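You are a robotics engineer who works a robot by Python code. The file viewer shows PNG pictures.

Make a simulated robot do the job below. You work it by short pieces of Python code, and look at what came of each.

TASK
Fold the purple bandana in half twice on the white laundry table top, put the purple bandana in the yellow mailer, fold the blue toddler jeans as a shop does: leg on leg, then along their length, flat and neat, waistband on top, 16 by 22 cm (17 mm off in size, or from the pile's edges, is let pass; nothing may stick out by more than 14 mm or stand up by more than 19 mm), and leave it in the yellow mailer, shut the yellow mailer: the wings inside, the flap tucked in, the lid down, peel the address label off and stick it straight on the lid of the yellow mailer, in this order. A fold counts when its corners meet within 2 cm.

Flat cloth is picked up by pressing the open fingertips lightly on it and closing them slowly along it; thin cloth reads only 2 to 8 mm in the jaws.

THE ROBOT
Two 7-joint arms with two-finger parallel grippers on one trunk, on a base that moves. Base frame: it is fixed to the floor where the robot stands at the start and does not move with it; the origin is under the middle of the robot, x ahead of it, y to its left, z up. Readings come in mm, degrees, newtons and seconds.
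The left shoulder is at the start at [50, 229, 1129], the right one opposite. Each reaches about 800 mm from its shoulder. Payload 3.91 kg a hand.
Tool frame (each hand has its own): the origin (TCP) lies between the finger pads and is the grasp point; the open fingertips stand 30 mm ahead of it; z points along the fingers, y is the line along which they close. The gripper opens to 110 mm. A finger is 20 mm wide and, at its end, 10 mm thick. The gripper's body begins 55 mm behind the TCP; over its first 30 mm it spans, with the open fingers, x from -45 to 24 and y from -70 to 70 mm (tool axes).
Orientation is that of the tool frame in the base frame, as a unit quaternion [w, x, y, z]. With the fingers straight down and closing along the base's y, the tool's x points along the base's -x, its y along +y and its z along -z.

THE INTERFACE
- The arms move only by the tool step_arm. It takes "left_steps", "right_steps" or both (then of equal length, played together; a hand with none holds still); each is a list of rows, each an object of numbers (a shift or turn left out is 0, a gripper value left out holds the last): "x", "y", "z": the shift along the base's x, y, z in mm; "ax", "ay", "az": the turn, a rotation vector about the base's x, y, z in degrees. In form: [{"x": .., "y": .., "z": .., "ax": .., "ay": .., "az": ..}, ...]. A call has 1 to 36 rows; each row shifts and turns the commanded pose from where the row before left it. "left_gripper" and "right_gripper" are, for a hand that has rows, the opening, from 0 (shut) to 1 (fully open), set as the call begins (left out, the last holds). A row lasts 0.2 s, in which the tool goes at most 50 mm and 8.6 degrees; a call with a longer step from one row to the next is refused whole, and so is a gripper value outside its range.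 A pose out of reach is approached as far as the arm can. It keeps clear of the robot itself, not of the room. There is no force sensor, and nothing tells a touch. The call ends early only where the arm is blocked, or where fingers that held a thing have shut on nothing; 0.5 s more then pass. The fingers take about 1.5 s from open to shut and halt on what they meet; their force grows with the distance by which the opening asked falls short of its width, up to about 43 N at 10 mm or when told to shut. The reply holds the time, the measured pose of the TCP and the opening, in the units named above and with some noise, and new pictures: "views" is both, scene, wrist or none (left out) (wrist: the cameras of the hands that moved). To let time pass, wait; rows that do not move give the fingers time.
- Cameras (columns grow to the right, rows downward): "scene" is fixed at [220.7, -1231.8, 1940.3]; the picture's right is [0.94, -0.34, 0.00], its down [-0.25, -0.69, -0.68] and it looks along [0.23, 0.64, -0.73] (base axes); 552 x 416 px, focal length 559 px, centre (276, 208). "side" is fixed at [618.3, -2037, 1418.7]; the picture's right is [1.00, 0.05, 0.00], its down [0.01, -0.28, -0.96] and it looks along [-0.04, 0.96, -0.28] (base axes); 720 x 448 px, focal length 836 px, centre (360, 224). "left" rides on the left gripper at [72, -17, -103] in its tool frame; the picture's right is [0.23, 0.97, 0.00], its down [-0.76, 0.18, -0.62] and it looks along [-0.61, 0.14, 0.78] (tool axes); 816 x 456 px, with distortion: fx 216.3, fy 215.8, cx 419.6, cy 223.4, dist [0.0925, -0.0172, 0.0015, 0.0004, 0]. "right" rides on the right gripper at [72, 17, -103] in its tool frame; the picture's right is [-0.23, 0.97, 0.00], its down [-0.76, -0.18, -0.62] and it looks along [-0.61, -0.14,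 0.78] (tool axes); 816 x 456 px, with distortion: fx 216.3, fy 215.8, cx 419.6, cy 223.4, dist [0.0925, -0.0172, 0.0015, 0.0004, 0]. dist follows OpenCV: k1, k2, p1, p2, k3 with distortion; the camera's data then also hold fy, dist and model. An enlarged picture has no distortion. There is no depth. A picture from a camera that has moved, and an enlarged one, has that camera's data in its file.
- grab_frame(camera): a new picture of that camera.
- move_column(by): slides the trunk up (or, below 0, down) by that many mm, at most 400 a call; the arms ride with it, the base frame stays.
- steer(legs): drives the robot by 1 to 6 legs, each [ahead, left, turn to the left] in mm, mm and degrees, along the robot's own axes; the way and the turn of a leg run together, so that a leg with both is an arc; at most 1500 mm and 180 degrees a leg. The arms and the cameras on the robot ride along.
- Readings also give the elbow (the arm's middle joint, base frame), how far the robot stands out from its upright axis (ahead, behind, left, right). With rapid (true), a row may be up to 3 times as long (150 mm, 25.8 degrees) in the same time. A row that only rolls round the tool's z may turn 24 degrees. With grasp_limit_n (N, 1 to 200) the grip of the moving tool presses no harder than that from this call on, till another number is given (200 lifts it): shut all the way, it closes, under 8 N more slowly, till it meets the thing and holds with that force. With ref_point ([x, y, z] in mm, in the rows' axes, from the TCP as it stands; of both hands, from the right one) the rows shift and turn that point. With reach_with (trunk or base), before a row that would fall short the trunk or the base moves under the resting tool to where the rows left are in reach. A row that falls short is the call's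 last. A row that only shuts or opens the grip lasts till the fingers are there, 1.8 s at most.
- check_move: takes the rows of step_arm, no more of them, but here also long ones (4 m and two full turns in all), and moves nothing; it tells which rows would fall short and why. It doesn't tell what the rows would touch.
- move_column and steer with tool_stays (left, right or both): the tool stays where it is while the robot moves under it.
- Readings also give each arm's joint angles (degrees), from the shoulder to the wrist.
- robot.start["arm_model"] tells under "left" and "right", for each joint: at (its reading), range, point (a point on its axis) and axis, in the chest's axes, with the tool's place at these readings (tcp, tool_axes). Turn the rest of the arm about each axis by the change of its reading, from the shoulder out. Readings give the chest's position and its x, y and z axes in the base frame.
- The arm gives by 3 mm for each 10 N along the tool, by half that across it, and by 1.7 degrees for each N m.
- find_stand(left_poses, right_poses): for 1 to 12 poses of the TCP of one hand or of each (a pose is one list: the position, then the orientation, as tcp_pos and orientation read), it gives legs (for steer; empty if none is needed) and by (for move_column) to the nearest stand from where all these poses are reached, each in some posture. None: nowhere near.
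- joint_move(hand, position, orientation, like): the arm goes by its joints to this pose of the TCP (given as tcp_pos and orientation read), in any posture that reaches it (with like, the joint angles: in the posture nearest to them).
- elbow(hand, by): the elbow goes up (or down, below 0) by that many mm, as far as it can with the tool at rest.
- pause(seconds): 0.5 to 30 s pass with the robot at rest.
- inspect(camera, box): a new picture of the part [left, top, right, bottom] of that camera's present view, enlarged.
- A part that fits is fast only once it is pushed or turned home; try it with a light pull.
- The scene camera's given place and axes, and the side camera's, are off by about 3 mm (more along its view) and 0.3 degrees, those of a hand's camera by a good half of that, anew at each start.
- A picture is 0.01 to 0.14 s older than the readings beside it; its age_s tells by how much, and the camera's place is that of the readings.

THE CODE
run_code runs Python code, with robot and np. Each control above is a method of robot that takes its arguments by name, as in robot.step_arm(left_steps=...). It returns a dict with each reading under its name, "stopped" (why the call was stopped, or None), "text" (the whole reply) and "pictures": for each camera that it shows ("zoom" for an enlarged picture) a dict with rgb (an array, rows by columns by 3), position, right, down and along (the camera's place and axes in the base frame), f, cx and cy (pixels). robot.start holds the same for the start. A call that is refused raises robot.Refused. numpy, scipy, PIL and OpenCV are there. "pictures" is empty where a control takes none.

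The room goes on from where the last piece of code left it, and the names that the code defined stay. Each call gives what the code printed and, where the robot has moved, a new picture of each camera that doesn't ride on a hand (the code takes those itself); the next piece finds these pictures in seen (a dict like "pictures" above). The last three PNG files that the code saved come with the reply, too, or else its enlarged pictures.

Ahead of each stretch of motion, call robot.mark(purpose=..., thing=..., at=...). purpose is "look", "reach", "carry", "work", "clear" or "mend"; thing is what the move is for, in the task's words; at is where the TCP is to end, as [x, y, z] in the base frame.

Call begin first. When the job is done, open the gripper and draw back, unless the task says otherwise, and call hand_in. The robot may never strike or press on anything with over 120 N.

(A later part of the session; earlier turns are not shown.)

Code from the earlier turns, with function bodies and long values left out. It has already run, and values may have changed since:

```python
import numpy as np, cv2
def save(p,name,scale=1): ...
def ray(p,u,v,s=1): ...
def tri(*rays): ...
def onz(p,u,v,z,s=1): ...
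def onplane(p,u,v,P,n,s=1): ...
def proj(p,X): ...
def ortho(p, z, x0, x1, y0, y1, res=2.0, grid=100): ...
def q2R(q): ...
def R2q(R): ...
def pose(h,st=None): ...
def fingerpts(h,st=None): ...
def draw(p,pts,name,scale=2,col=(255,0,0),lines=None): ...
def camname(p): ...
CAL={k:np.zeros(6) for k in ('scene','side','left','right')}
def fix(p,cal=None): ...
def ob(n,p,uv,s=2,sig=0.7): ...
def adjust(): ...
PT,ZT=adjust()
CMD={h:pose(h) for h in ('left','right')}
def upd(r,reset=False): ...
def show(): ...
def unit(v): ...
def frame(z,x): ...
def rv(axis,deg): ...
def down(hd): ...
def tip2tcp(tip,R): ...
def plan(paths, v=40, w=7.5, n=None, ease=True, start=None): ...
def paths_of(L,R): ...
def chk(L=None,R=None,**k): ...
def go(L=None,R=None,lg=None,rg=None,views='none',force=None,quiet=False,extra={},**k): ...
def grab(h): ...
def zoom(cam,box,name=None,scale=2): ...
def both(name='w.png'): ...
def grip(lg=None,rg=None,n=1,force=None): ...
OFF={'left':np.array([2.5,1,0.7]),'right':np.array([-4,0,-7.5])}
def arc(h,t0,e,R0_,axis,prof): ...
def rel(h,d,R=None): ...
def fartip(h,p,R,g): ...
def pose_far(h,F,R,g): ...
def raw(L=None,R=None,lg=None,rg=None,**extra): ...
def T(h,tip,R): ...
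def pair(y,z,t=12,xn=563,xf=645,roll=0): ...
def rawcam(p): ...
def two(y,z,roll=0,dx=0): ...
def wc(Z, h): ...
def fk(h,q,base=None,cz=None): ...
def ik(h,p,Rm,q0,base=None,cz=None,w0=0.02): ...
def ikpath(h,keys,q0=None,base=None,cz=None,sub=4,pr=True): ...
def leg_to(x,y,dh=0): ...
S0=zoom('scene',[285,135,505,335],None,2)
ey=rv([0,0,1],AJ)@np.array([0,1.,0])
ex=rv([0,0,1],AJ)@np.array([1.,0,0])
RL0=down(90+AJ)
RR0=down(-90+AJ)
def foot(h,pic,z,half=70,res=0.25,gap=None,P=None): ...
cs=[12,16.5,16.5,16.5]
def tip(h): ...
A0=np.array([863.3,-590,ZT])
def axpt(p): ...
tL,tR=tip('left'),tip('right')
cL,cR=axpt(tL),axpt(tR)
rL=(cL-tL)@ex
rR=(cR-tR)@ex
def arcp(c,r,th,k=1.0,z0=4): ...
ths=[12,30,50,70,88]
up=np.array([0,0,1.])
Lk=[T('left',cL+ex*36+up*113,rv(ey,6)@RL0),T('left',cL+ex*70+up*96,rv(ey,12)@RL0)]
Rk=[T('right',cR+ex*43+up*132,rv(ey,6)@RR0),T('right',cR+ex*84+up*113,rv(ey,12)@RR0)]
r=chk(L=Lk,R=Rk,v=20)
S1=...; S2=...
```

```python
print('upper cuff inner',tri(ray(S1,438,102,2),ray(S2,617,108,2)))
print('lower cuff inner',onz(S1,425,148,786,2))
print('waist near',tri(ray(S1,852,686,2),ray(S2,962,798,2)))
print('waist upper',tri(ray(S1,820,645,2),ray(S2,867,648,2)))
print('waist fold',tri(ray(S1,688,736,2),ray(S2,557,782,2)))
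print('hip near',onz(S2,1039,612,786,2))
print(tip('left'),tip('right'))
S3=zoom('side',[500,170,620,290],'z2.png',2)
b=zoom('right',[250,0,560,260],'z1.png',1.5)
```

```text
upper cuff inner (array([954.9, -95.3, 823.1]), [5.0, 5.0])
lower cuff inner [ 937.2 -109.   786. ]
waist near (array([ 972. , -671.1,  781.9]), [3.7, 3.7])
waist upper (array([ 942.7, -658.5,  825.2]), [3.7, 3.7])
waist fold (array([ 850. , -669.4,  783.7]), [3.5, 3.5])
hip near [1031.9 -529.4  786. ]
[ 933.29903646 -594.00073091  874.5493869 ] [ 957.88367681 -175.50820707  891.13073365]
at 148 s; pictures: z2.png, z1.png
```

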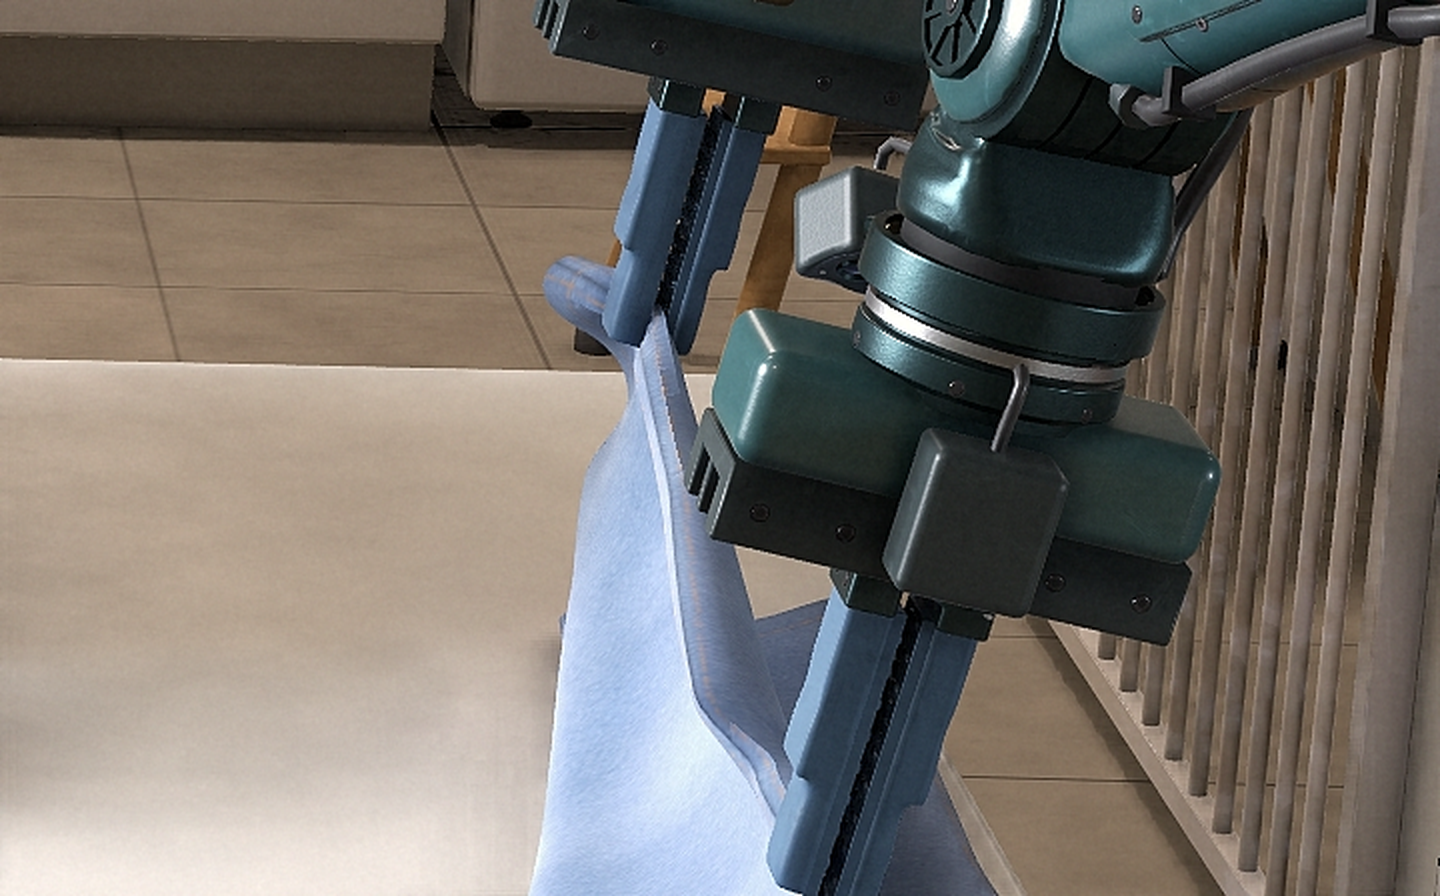

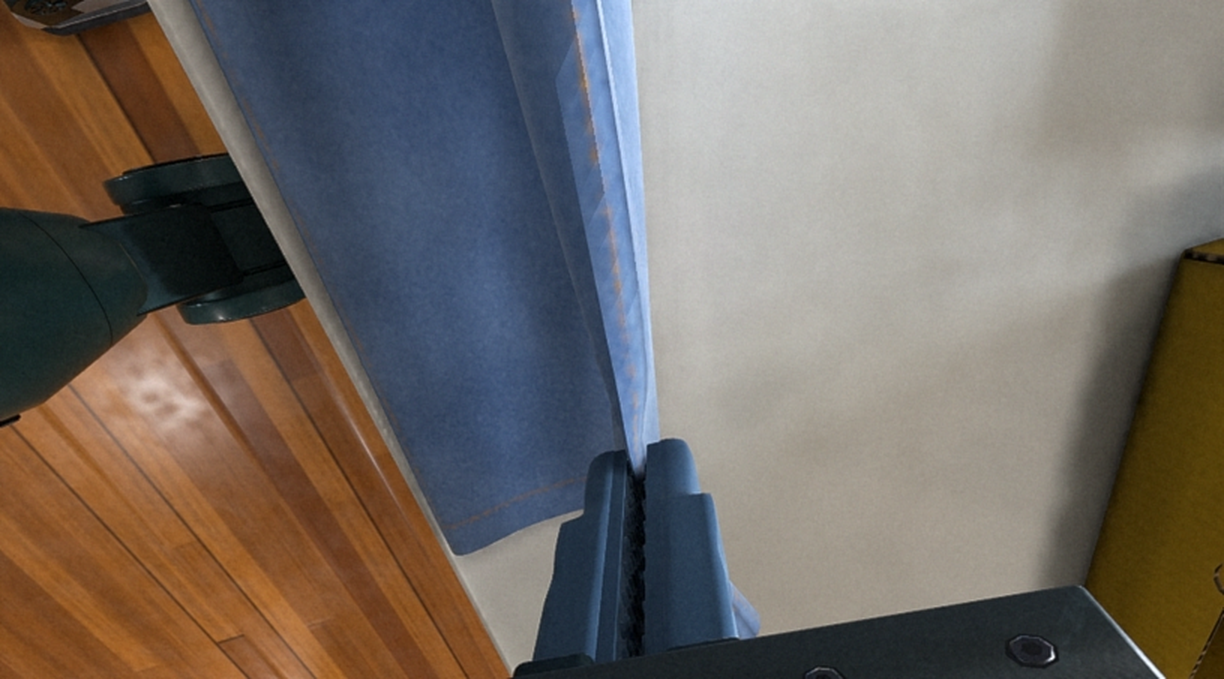

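```python
for P in (S1,S2,S0): print({k:(np.round(v,3) if k!='rgb' else v.shape) for k,v in P.items() if k in('rgb','position','right','down','along','f','cx','cy')})
print(proj(S1,[[1040,-719,ZT],[660,-199,853],[653,-275,852.5]])*2)
print(proj(S0,[[1040,-719,ZT],[660,-199,853],[653,-275,852.5]])*2)
```

```text
{'position': array([  220.7, -1231.8,  1940.3]), 'right': array([ 0.942, -0.336,  0.   ]), 'down': array([-0.246, -0.691, -0.68 ]), 'along': array([ 0.228,  0.641, -0.733]), 'f': np.float64(1057.6), 'cx': np.float64(30.1), 'cy': np.float64(175.9), 'rgb': (416, 552, 3)}
{'position': array([  616.793, -2036.833,  1419.237]), 'right': array([0.999, 0.05 , 0.   ]), 'down': array([ 0.015, -0.284, -0.959]), 'along': array([-0.048,  0.958, -0.284]), 'f': np.float64(2416.3), 'cx': np.float64(-218.1), 'cy': np.float64(26.0), 'rgb': (448, 720, 3)}
{'position': array([  223.69 , -1232.362,  1940.081]), 'right': array([ 0.941, -0.339,  0.004]), 'down': array([-0.246, -0.692, -0.679]), 'along': array([ 0.233,  0.637, -0.734]), 'f': np.float64(1163.4), 'cx': np.float64(28.5), 'cy': np.float64(151.8), 'rgb': (416, 552, 3)}
[[987.5784241  715.42500272]
 [151.52872754 240.81709456]
 [181.04572144 313.59833411]]
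[[1055.43544097  698.74929492]
 [ 138.95375179  177.61665918]
 [ 171.2627067   257.71090403]]
at 148 s; pictures: none, as the robot has not moved
```

```python
print(S1.keys())
def camname(p):
    if p.get('hand'): return p['hand']
    pos=np.array(p['position'])
    if np.linalg.norm(pos-[220.7,-1231.8,1940.3])<10: return 'scene'
    if np.linalg.norm(pos-[618.3,-2037,1418.7])<10: return 'side'
    return None
print(CAL.keys())
S1=fix(S1); print(S1['position'])
```

```text
dict_keys(['position', 'right', 'down', 'along', 'f', 'cx', 'cy', 'age_s', 'rgb'])
dict_keys(['scene', 'side', 'left', 'right'])
[  223.68964792 -1232.36195549  1940.08141131]
at 148 s; pictures: none, as the robot has not moved
```

```python
print('upper cuff inner',tri(ray(S1,438,102,2),ray(S3,587,470,2)))
print('upper cuff outer',tri(ray(S1,433,43,2),ray(S3,543,280,2)))
print('lower cuff inner',onz(S1,425,148,786,2))
print('waist near',tri(ray(S1,852,686,2),ray(S2,962,798,2)))
print('waist upper',tri(ray(S1,820,645,2),ray(S2,867,648,2)))
print('waist fold',tri(ray(S1,688,736,2),ray(S2,557,782,2)))
q=wc(b,'right'); print('lower cuff outer',onz(q,455,553,786,1.5), onz(q,330,290,786,1.5),onz(q,190,0,786,1.5))
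```

```text
upper cuff inner (array([ 954.2, -116.5,  833.7]), [1.2, 1.2])
upper cuff outer (array([ 937.9, -117.8,  897.6]), [0.7, 0.7])
lower cuff inner [ 948.1 -117.3  786. ]
waist near (array([ 972.1, -683.1,  789.7]), [0.2, 0.2])
waist upper (array([ 943.1, -670.2,  832.4]), [0.2, 0.2])
waist fold (array([ 851.2, -680.9,  791.1]), [0.3, 0.3])
lower cuff outer [1043.2 -115.4  786. ] [1035.5 -227.5  786. ] [1031.1 -300.1  786. ]
at 148 s; pictures: none, as the robot has not moved
```

```python
Lk=[T('left',cL+ex*88+up*78,rv(ey,14)@RL0),T('left',cL+ex*108+up*60,rv(ey,15)@RL0),T('left',cL+ex*122+up*42,rv(ey,15)@RL0)]
Rk=[T('right',cR+ex*96+up*86,rv(ey,14)@RR0),T('right',cR+ex*120+up*64,rv(ey,15)@RR0),T('right',cR+ex*140+up*42,rv(ey,15)@RR0)]
r=chk(L=Lk,R=Rk,v=18)
if 'every row' in r['text']:
    robot.mark(purpose='work',thing='blue toddler jeans',at=list(map(float,Rk[-1][0])))
    go(L=Lk,R=Rk,v=18)
    a,b=both()
    S1=zoom('scene',[325,125,525,335],'z1.png',2)
    S2=zoom('side',[490,225,660,370],'z2.png',2)
```

```text
7 rows: every row is in reach
left [ 996.9 -594.1  848.6] err [0.4 0.4 0.7] [ 0.  -0.3 -0. ] gap 2.4 elb [1084.9, -863.1, 1164.9] q [88.8, 55.3, -124.9, 133.8, -133.3, 64.7, 0.7]
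right [1023.1 -175.3  857. ] err [-0.   0.5  0.8] [ 0.3 -0.2 -0. ] gap 3.1 elb [1132.0, 105.1, 1123.8] q [71.5, 61.9, -106.5, 138.5, -136.4, 74.8, -3.4]
t 149.7 base [1330.8, -388.0, 179.4] chest [1329.9, -390.7, 1180.4] out [370.0, 300.0, 540.0, 550.0] stopped None
at 150 s; pictures: scene, side, w.png, z1.png, z2.png
```

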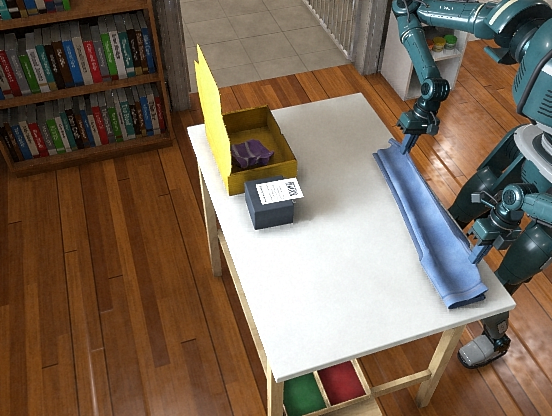

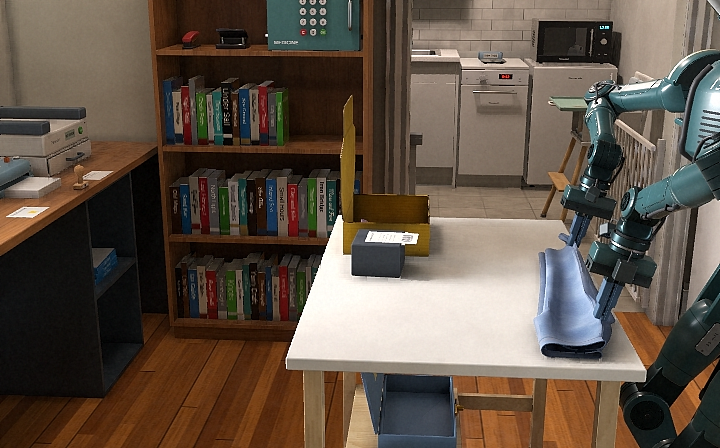

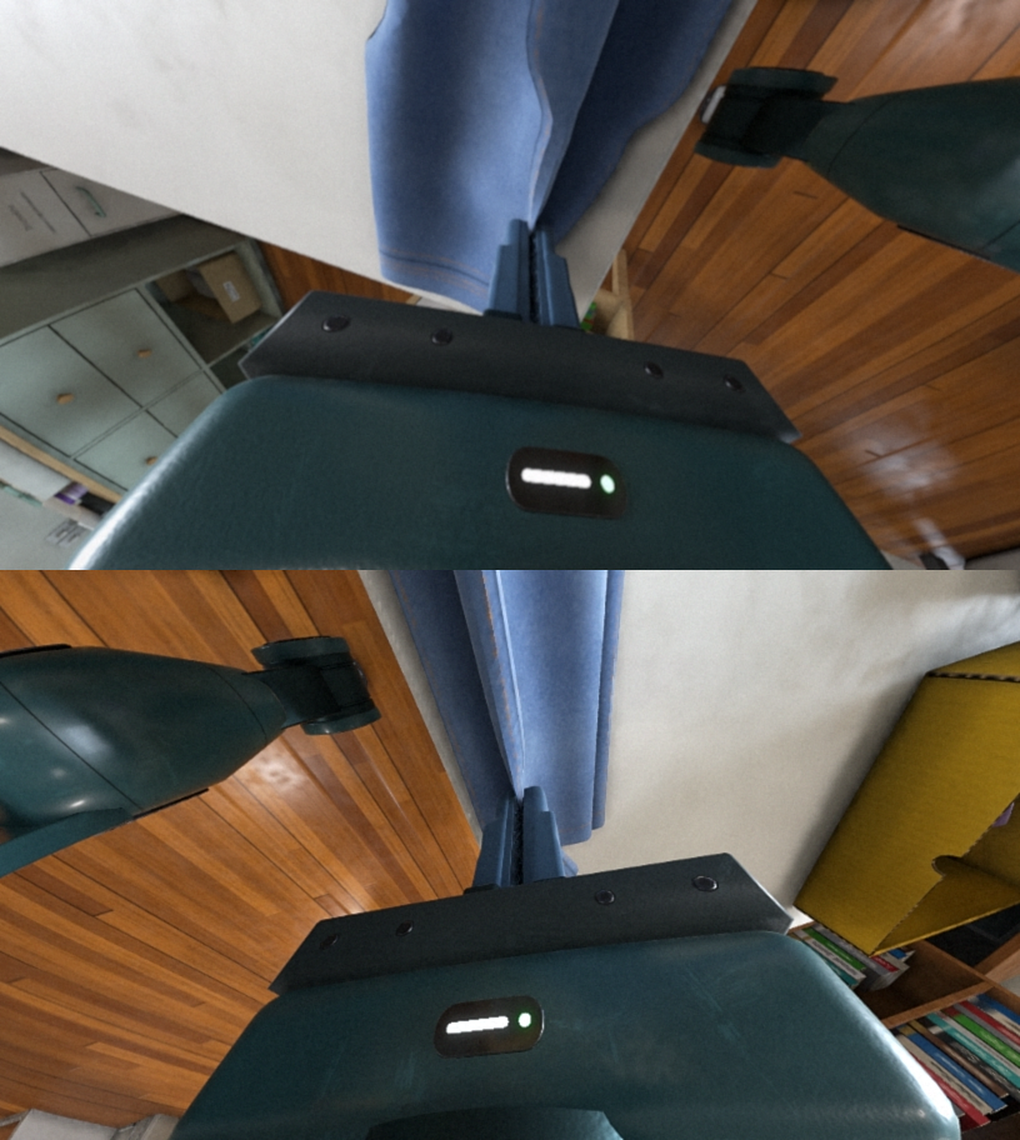

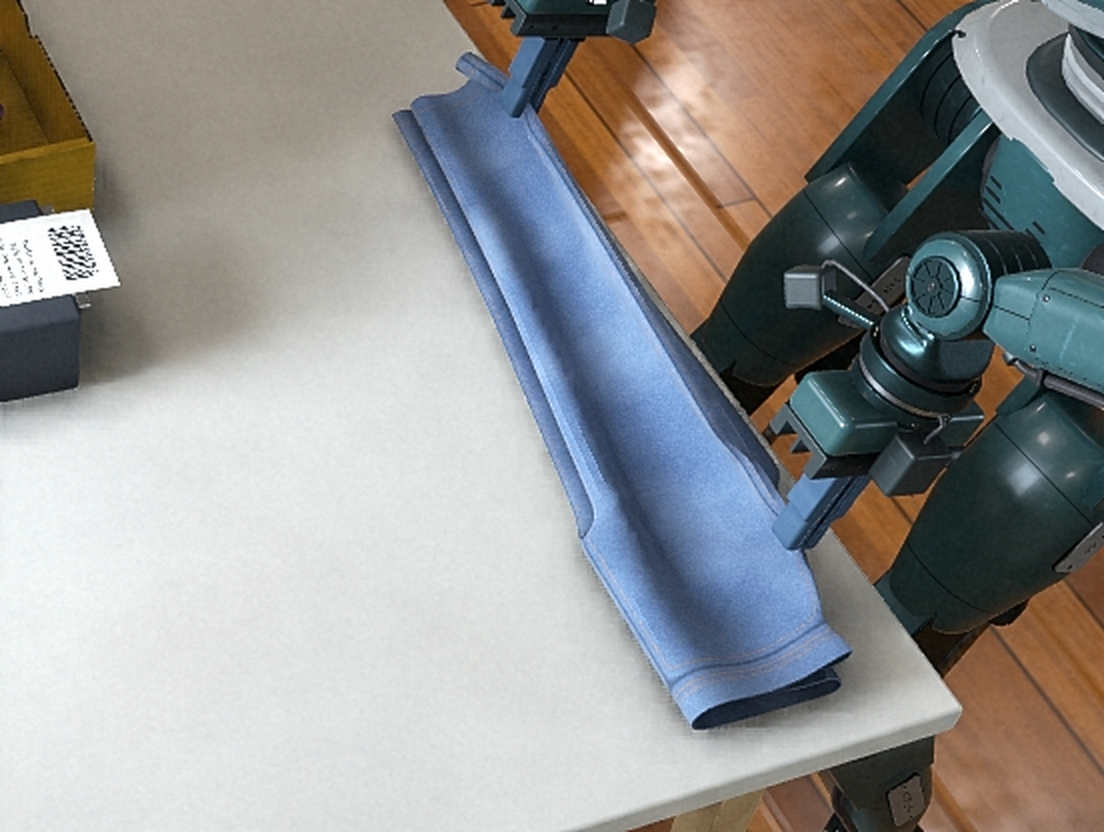

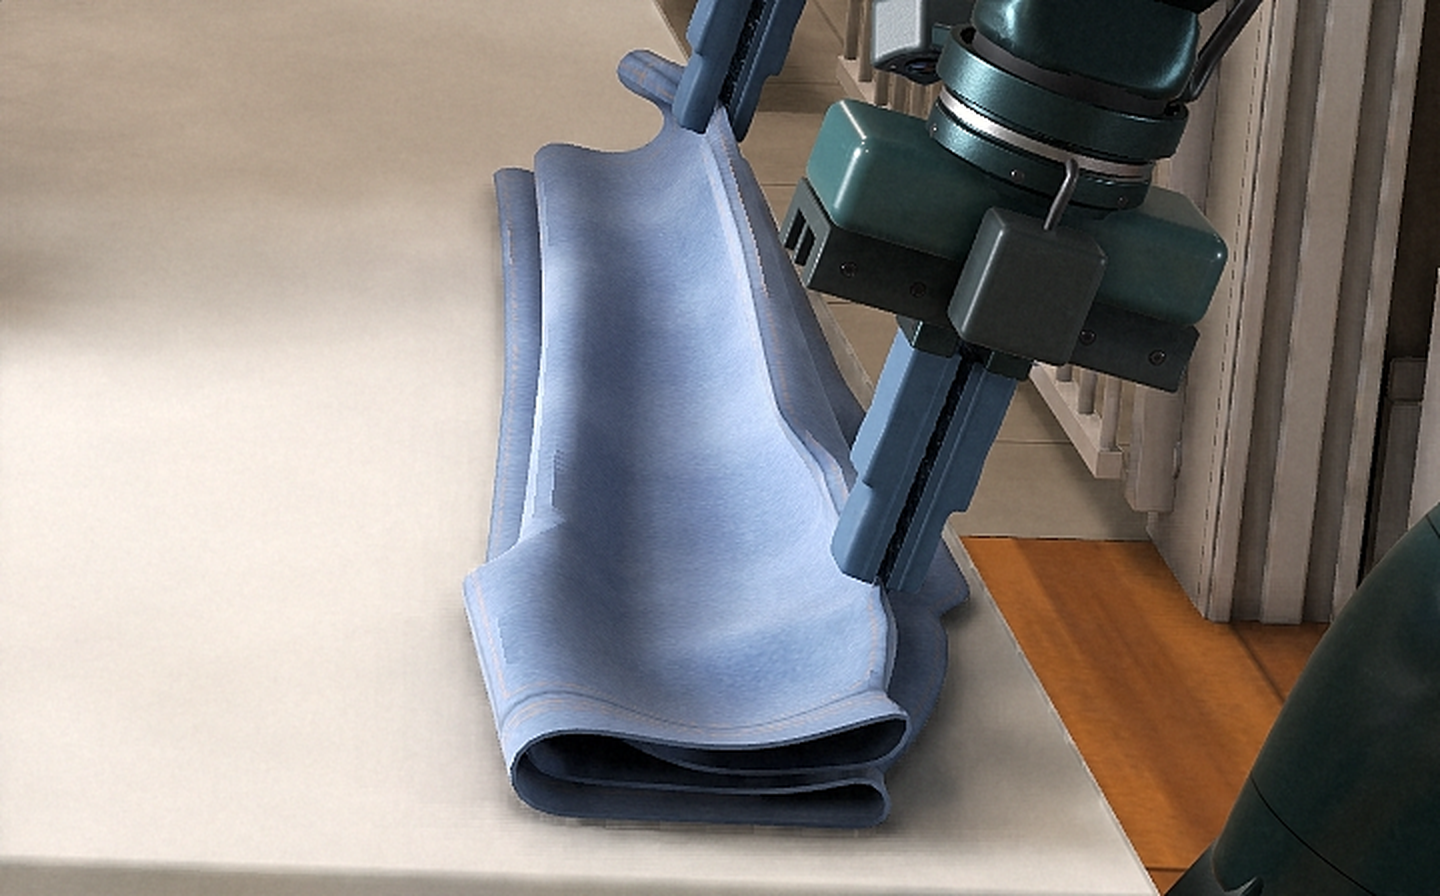

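```python
for k,(p1,p2) in {'up cuff in':((411,103),(535,157)),'low cuff in':((392,117),(495,176)),'crotch fold':((583,540),(464,584)),'waist fold':((693,722),(511,775)),'waist up':((851,655),(908,718)),'waist low':((840,682),(889,800))}.items():
    print(k,tri(ray(S1,*p1,2),ray(S2,*p2,2)))
for v_,(ul,uu) in {300:(504,542),400:(501,534),500:(494,524)}.items():
    print(onz(S2,ul,v_,786,2),onz(S2,uu,v_-40,799,2))
```

```text
up cuff in (array([ 965.5, -112.7,  789.6]), [0.2, 0.2])
low cuff in (array([ 949.8, -114.6,  781.9]), [0.4, 0.4])
crotch fold (array([ 876.7, -534. ,  787.9]), [0.9, 0.9])
waist fold (array([ 868. , -680.5,  791.3]), [0.8, 0.8])
waist up (array([ 976.4, -679.9,  810.3]), [0.8, 0.8])
waist low (array([ 972.8, -683.6,  787.1]), [0.1, 0.1])
[ 929.6 -267.9  786. ] [ 943.5 -260.8  799. ]
[ 912.9 -369.   786. ] [ 924.  -364.3  799. ]
[ 896.6 -460.3  786. ] [ 905.8 -457.5  799. ]
at 150 s; pictures: none, as the robot has not moved
```

```python
Lk=[T('left',cL+ex*dx+up*z,rv(ey,t)@RL0) for dx,z,t in ((104,68,15),(80,90,13),(66,92,12),(70,72,13))]
Rk=[T('right',cR+ex*dx+up*z,rv(ey,t)@RR0) for dx,z,t in ((122,72,15),(92,100,13),(76,100,12),(78,76,13))]
r=chk(L=Lk,R=Rk,v=20)
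if 'every row' in r['text']:
    robot.mark(purpose='mend',thing='blue toddler jeans',at=list(map(float,Rk[-1][0])))
    go(L=Lk,R=Rk,v=20)
    a,b=both()
    S1=zoom('scene',[325,125,525,335],'z1.png',2)
    S2=zoom('side',[490,225,660,370],'z2.png',2)
```

```text
8 rows: every row is in reach
left [ 943.8 -592.2  879. ] err [0.3 0.9 0.9] [0.1 0.1 0.1] gap 2.4 elb [1074.0, -854.0, 1186.9] q [95.8, 52.9, -121.1, 126.0, -117.3, 63.7, -10.0]
right [ 959.8 -173.8  891. ] err [-0.3  0.4  0.6] [-0.1 -0.1  0.2] gap 3.1 elb [1112.9, 97.1, 1142.2] q [79.8, 59.2, -100.8, 129.3, -119.5, 74.8, -14.1]
t 152.1 base [1330.8, -388.0, 179.4] chest [1329.5, -390.5, 1176.8] out [430.0, 300.0, 540.0, 550.0] stopped None
at 152 s; pictures: scene, side, w.png, z1.png, z2.png
```

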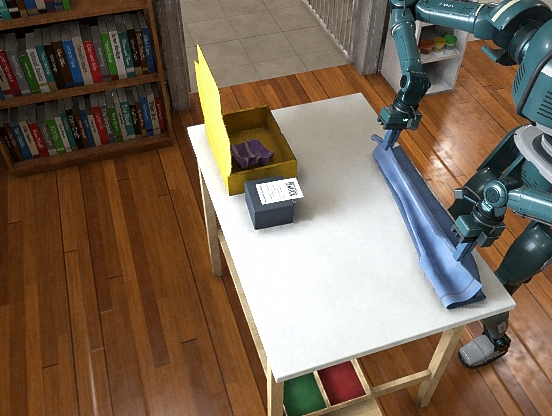

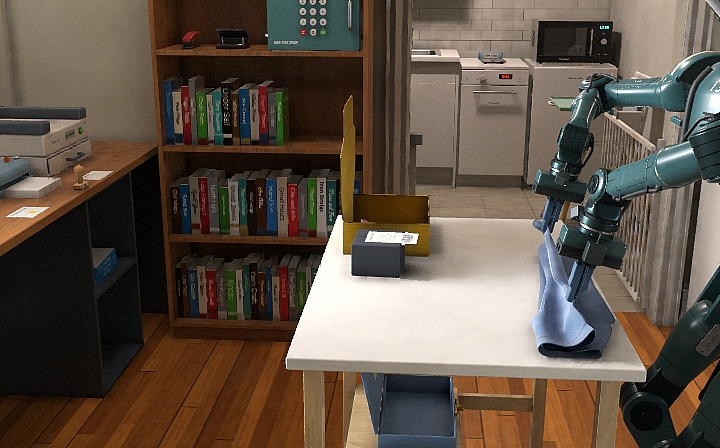

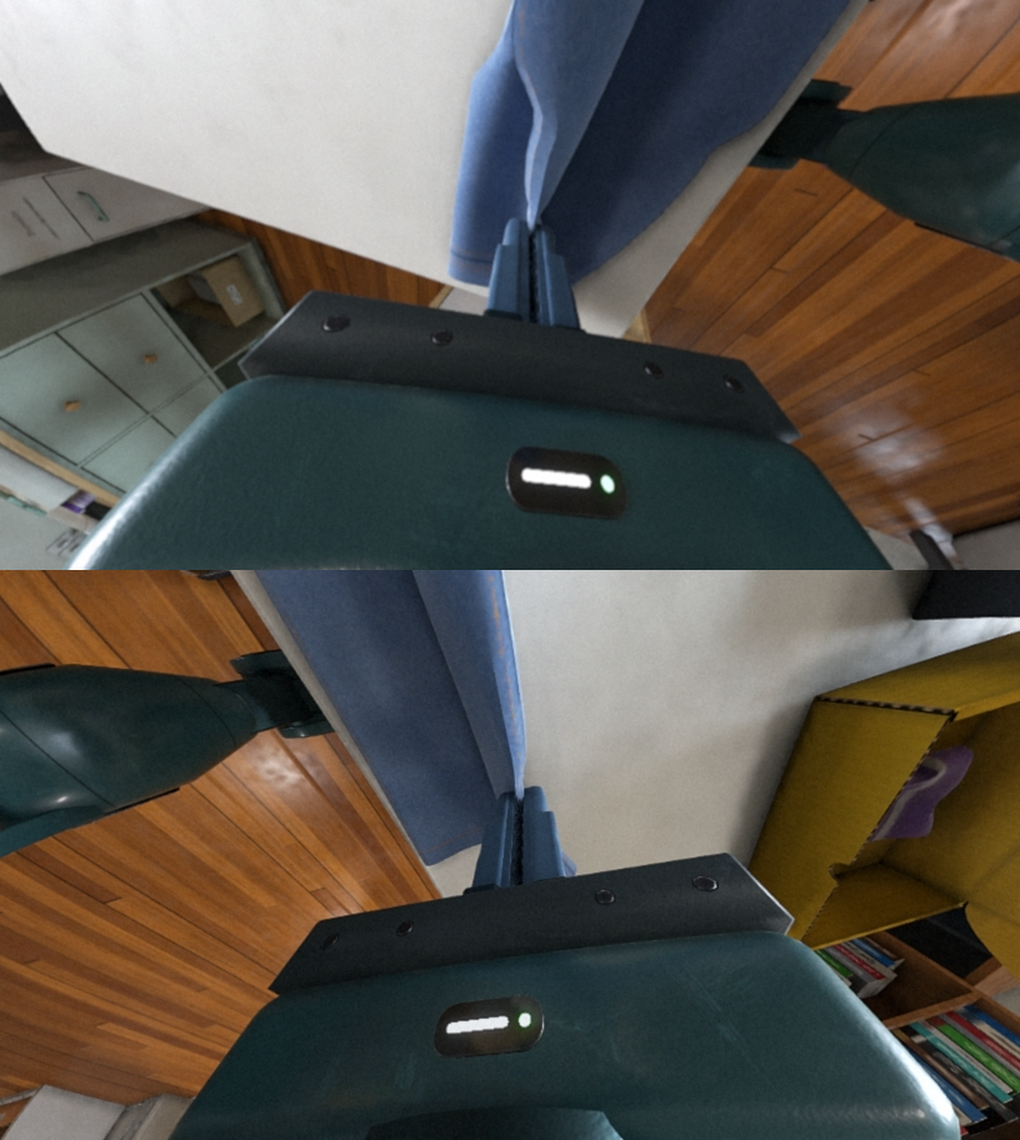

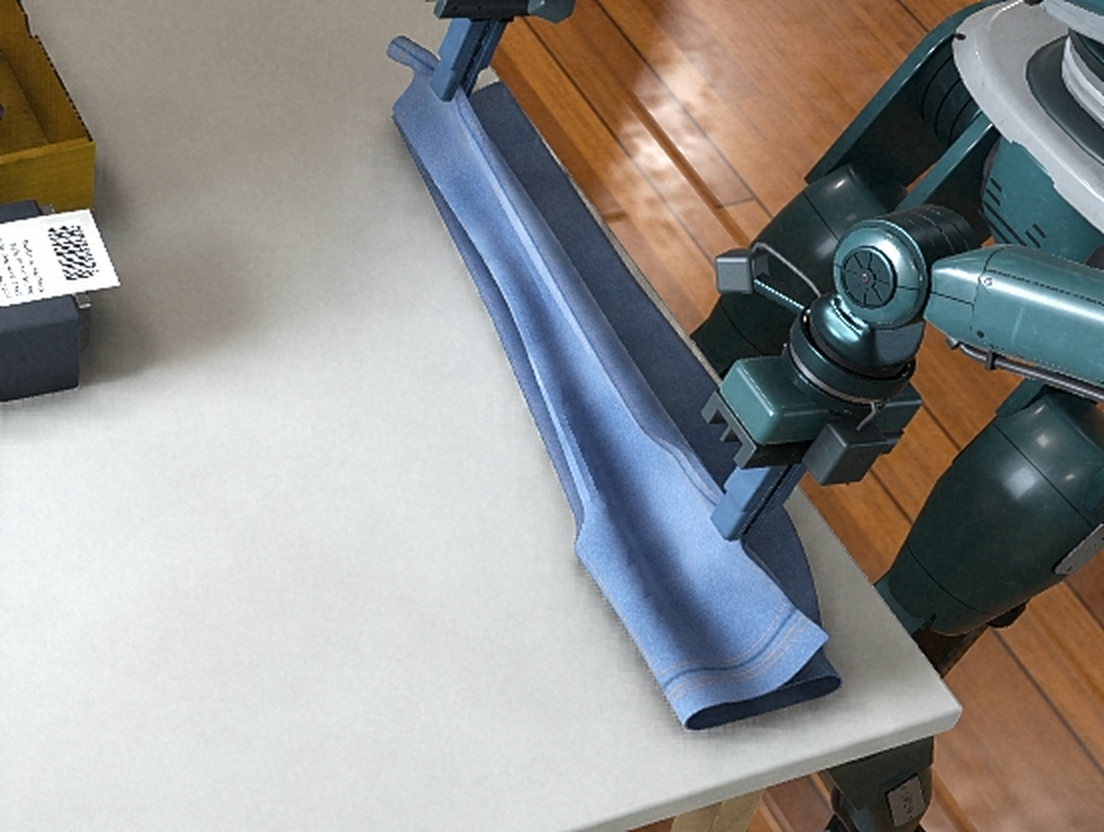

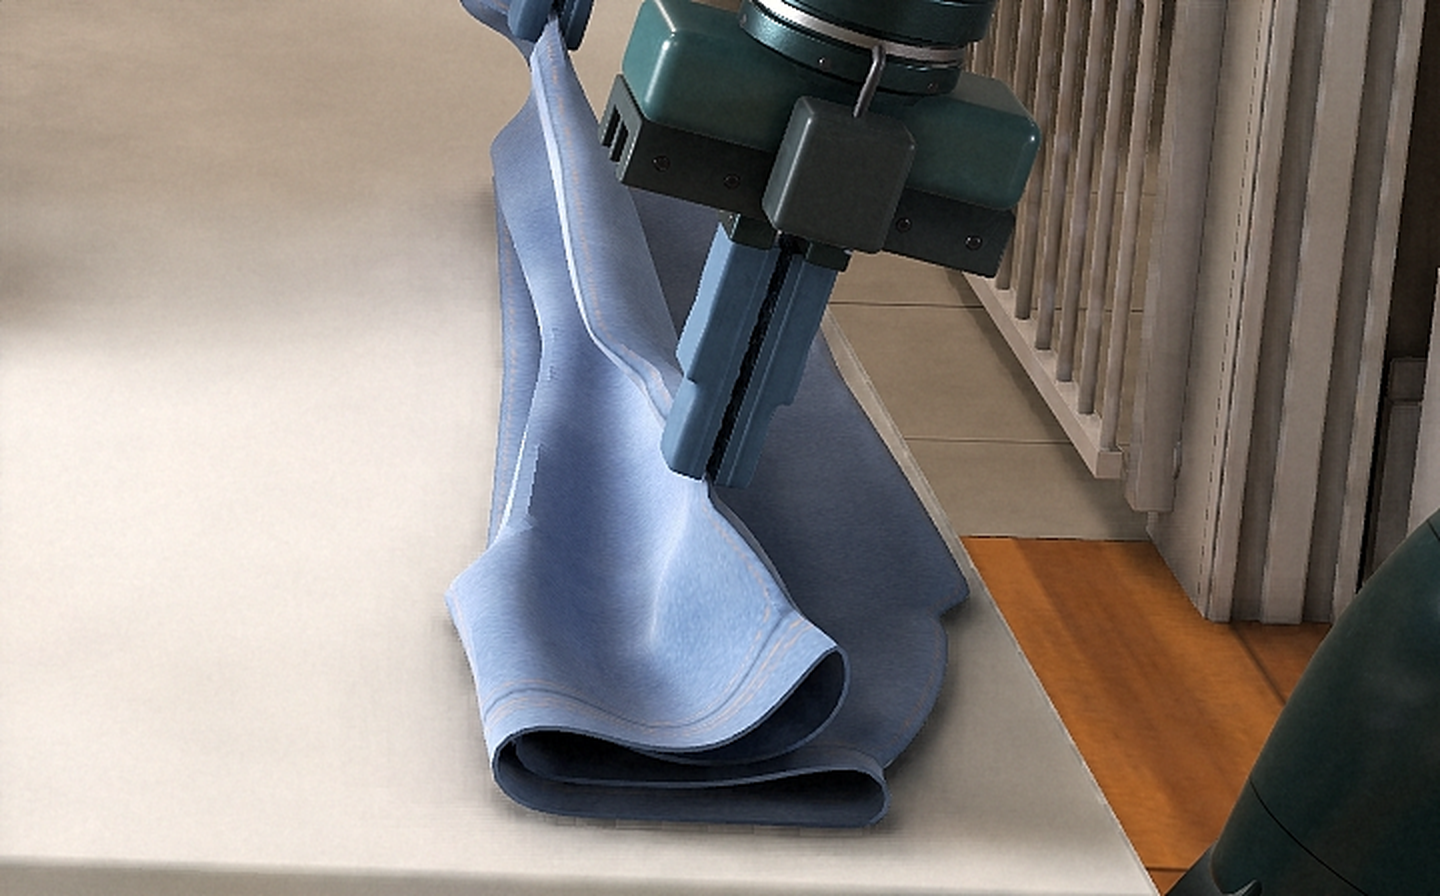

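```python
Lk=[T('left',cL+ex*dx+up*z,rv(ey,t)@RL0) for dx,z,t in ((64,94,13),(54,106,13),(54,90,13),(64,74,13))]
Rk=[T('right',cR+ex*dx+up*z,rv(ey,t)@RR0) for dx,z,t in ((72,104,13),(58,124,13),(59,101,13),(74,78,13))]
r=chk(L=Lk,R=Rk,v=18)
if 'every row' in r['text']:
    robot.mark(purpose='mend',thing='blue toddler jeans',at=list(map(float,Rk[-1][0])))
    go(L=Lk,R=Rk,v=18)
    S1=zoom('scene',[325,125,525,335],'z1.png',2)
    S2=zoom('side',[490,225,660,370],'z2.png',2)
```

```text
8 rows: every row is in reach
left [ 937.5 -592.8  881. ] err [0.  0.2 0.9] [ 0.1 -0.  -0.1] gap 2.4 elb [1072.6, -852.9, 1187.0] q [95.0, 52.7, -120.0, 124.7, -116.8, 63.8, -11.3]
right [ 955.8 -174.   892.4] err [-0.3  0.1 -0. ] [-0.1 -0.1  0.1] gap 3.1 elb [1110.9, 96.2, 1144.1] q [79.6, 58.9, -100.6, 128.4, -119.3, 74.7, -14.6]
t 154.2 base [1330.8, -388.0, 179.4] chest [1329.7, -390.5, 1179.7] out [440.0, 300.0, 530.0, 540.0] stopped None
at 154 s; pictures: scene, side, z1.png, z2.png
```

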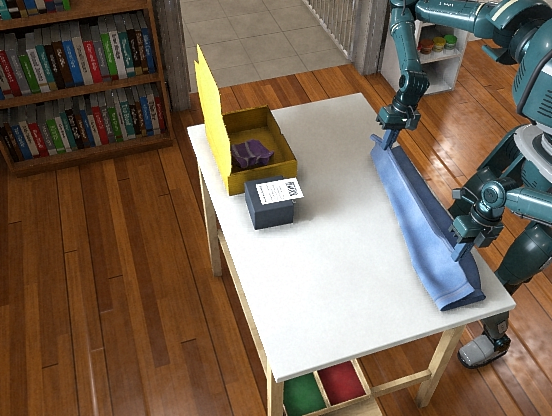

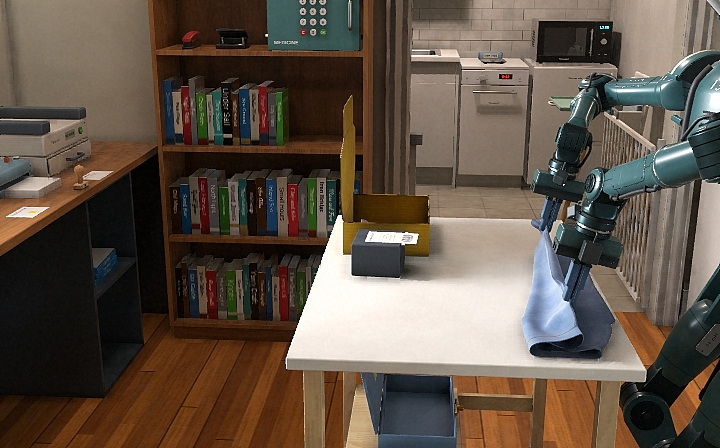

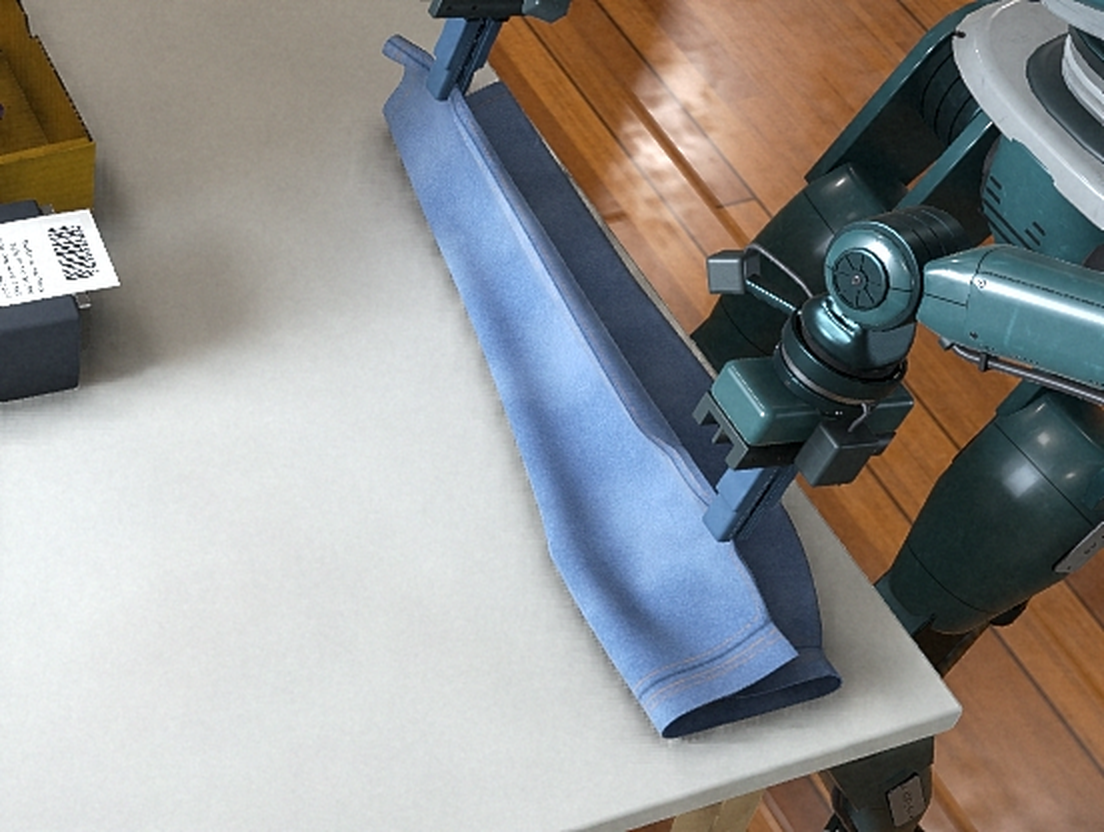

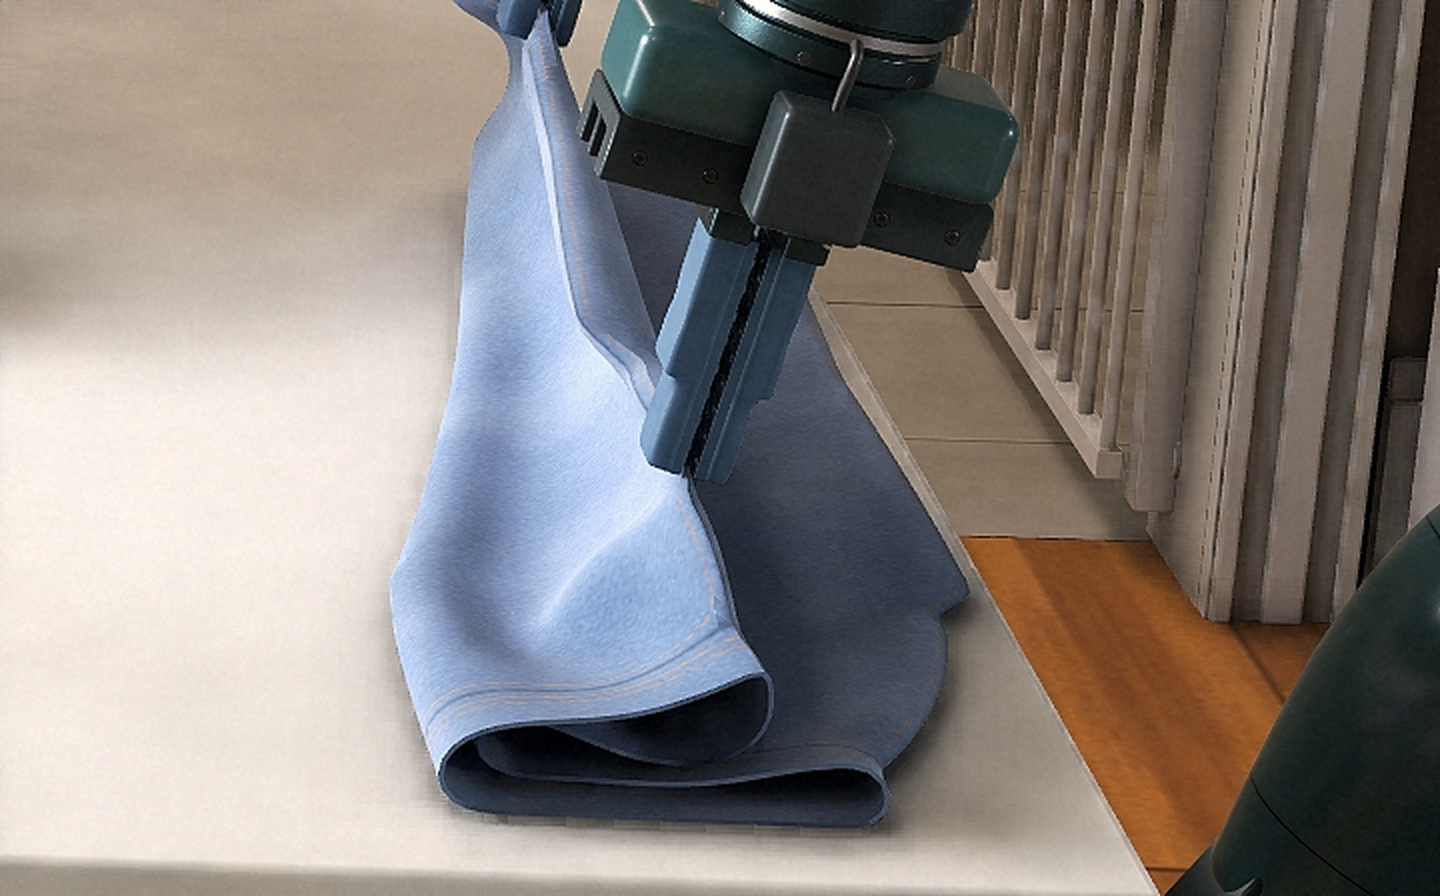

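```python
Lk=[T('left',cL+ex*dx+up*z,rv(ey,t)@RL0) for dx,z,t in ((90,60,15),(110,42,15),(122,28,15))]
Rk=[T('right',cR+ex*dx+up*z,rv(ey,t)@RR0) for dx,z,t in ((104,62,15),(128,42,15),(143,27,15))]
r=chk(L=Lk,R=Rk,v=16)
if 'every row' in r['text']:
    robot.mark(purpose='work',thing='blue toddler jeans',at=list(map(float,Rk[-1][0])))
    go(L=Lk,R=Rk,v=16)
    a,b=both()
    S1=zoom('scene',[325,125,525,335],'z1.png',2)
    S2=zoom('side',[490,225,660,370],'z2.png',2)
```

```text
7 rows: every row is in reach
left [ 996.7 -593.9  834.6] err [0.2 0.6 0.7] [ 0.  -0.1 -0.2] gap 2.4 elb [1082.0, -859.0, 1157.1] q [86.4, 54.4, -125.2, 132.2, -135.9, 63.8, 1.6]
right [1025.9 -175.2  840.8] err [-0.2  0.6 -0.4] [-0.  -0.   0.2] gap 3.1 elb [1134.0, 104.1, 1115.1] q [68.5, 61.6, -106.9, 137.2, -139.8, 73.2, -3.1]
t 156.2 base [1330.8, -388.0, 179.4] chest [1329.6, -390.6, 1180.5] out [370.0, 300.0, 540.0, 550.0] stopped None
at 156 s; pictures: scene, side, w.png, z1.png, z2.png
```

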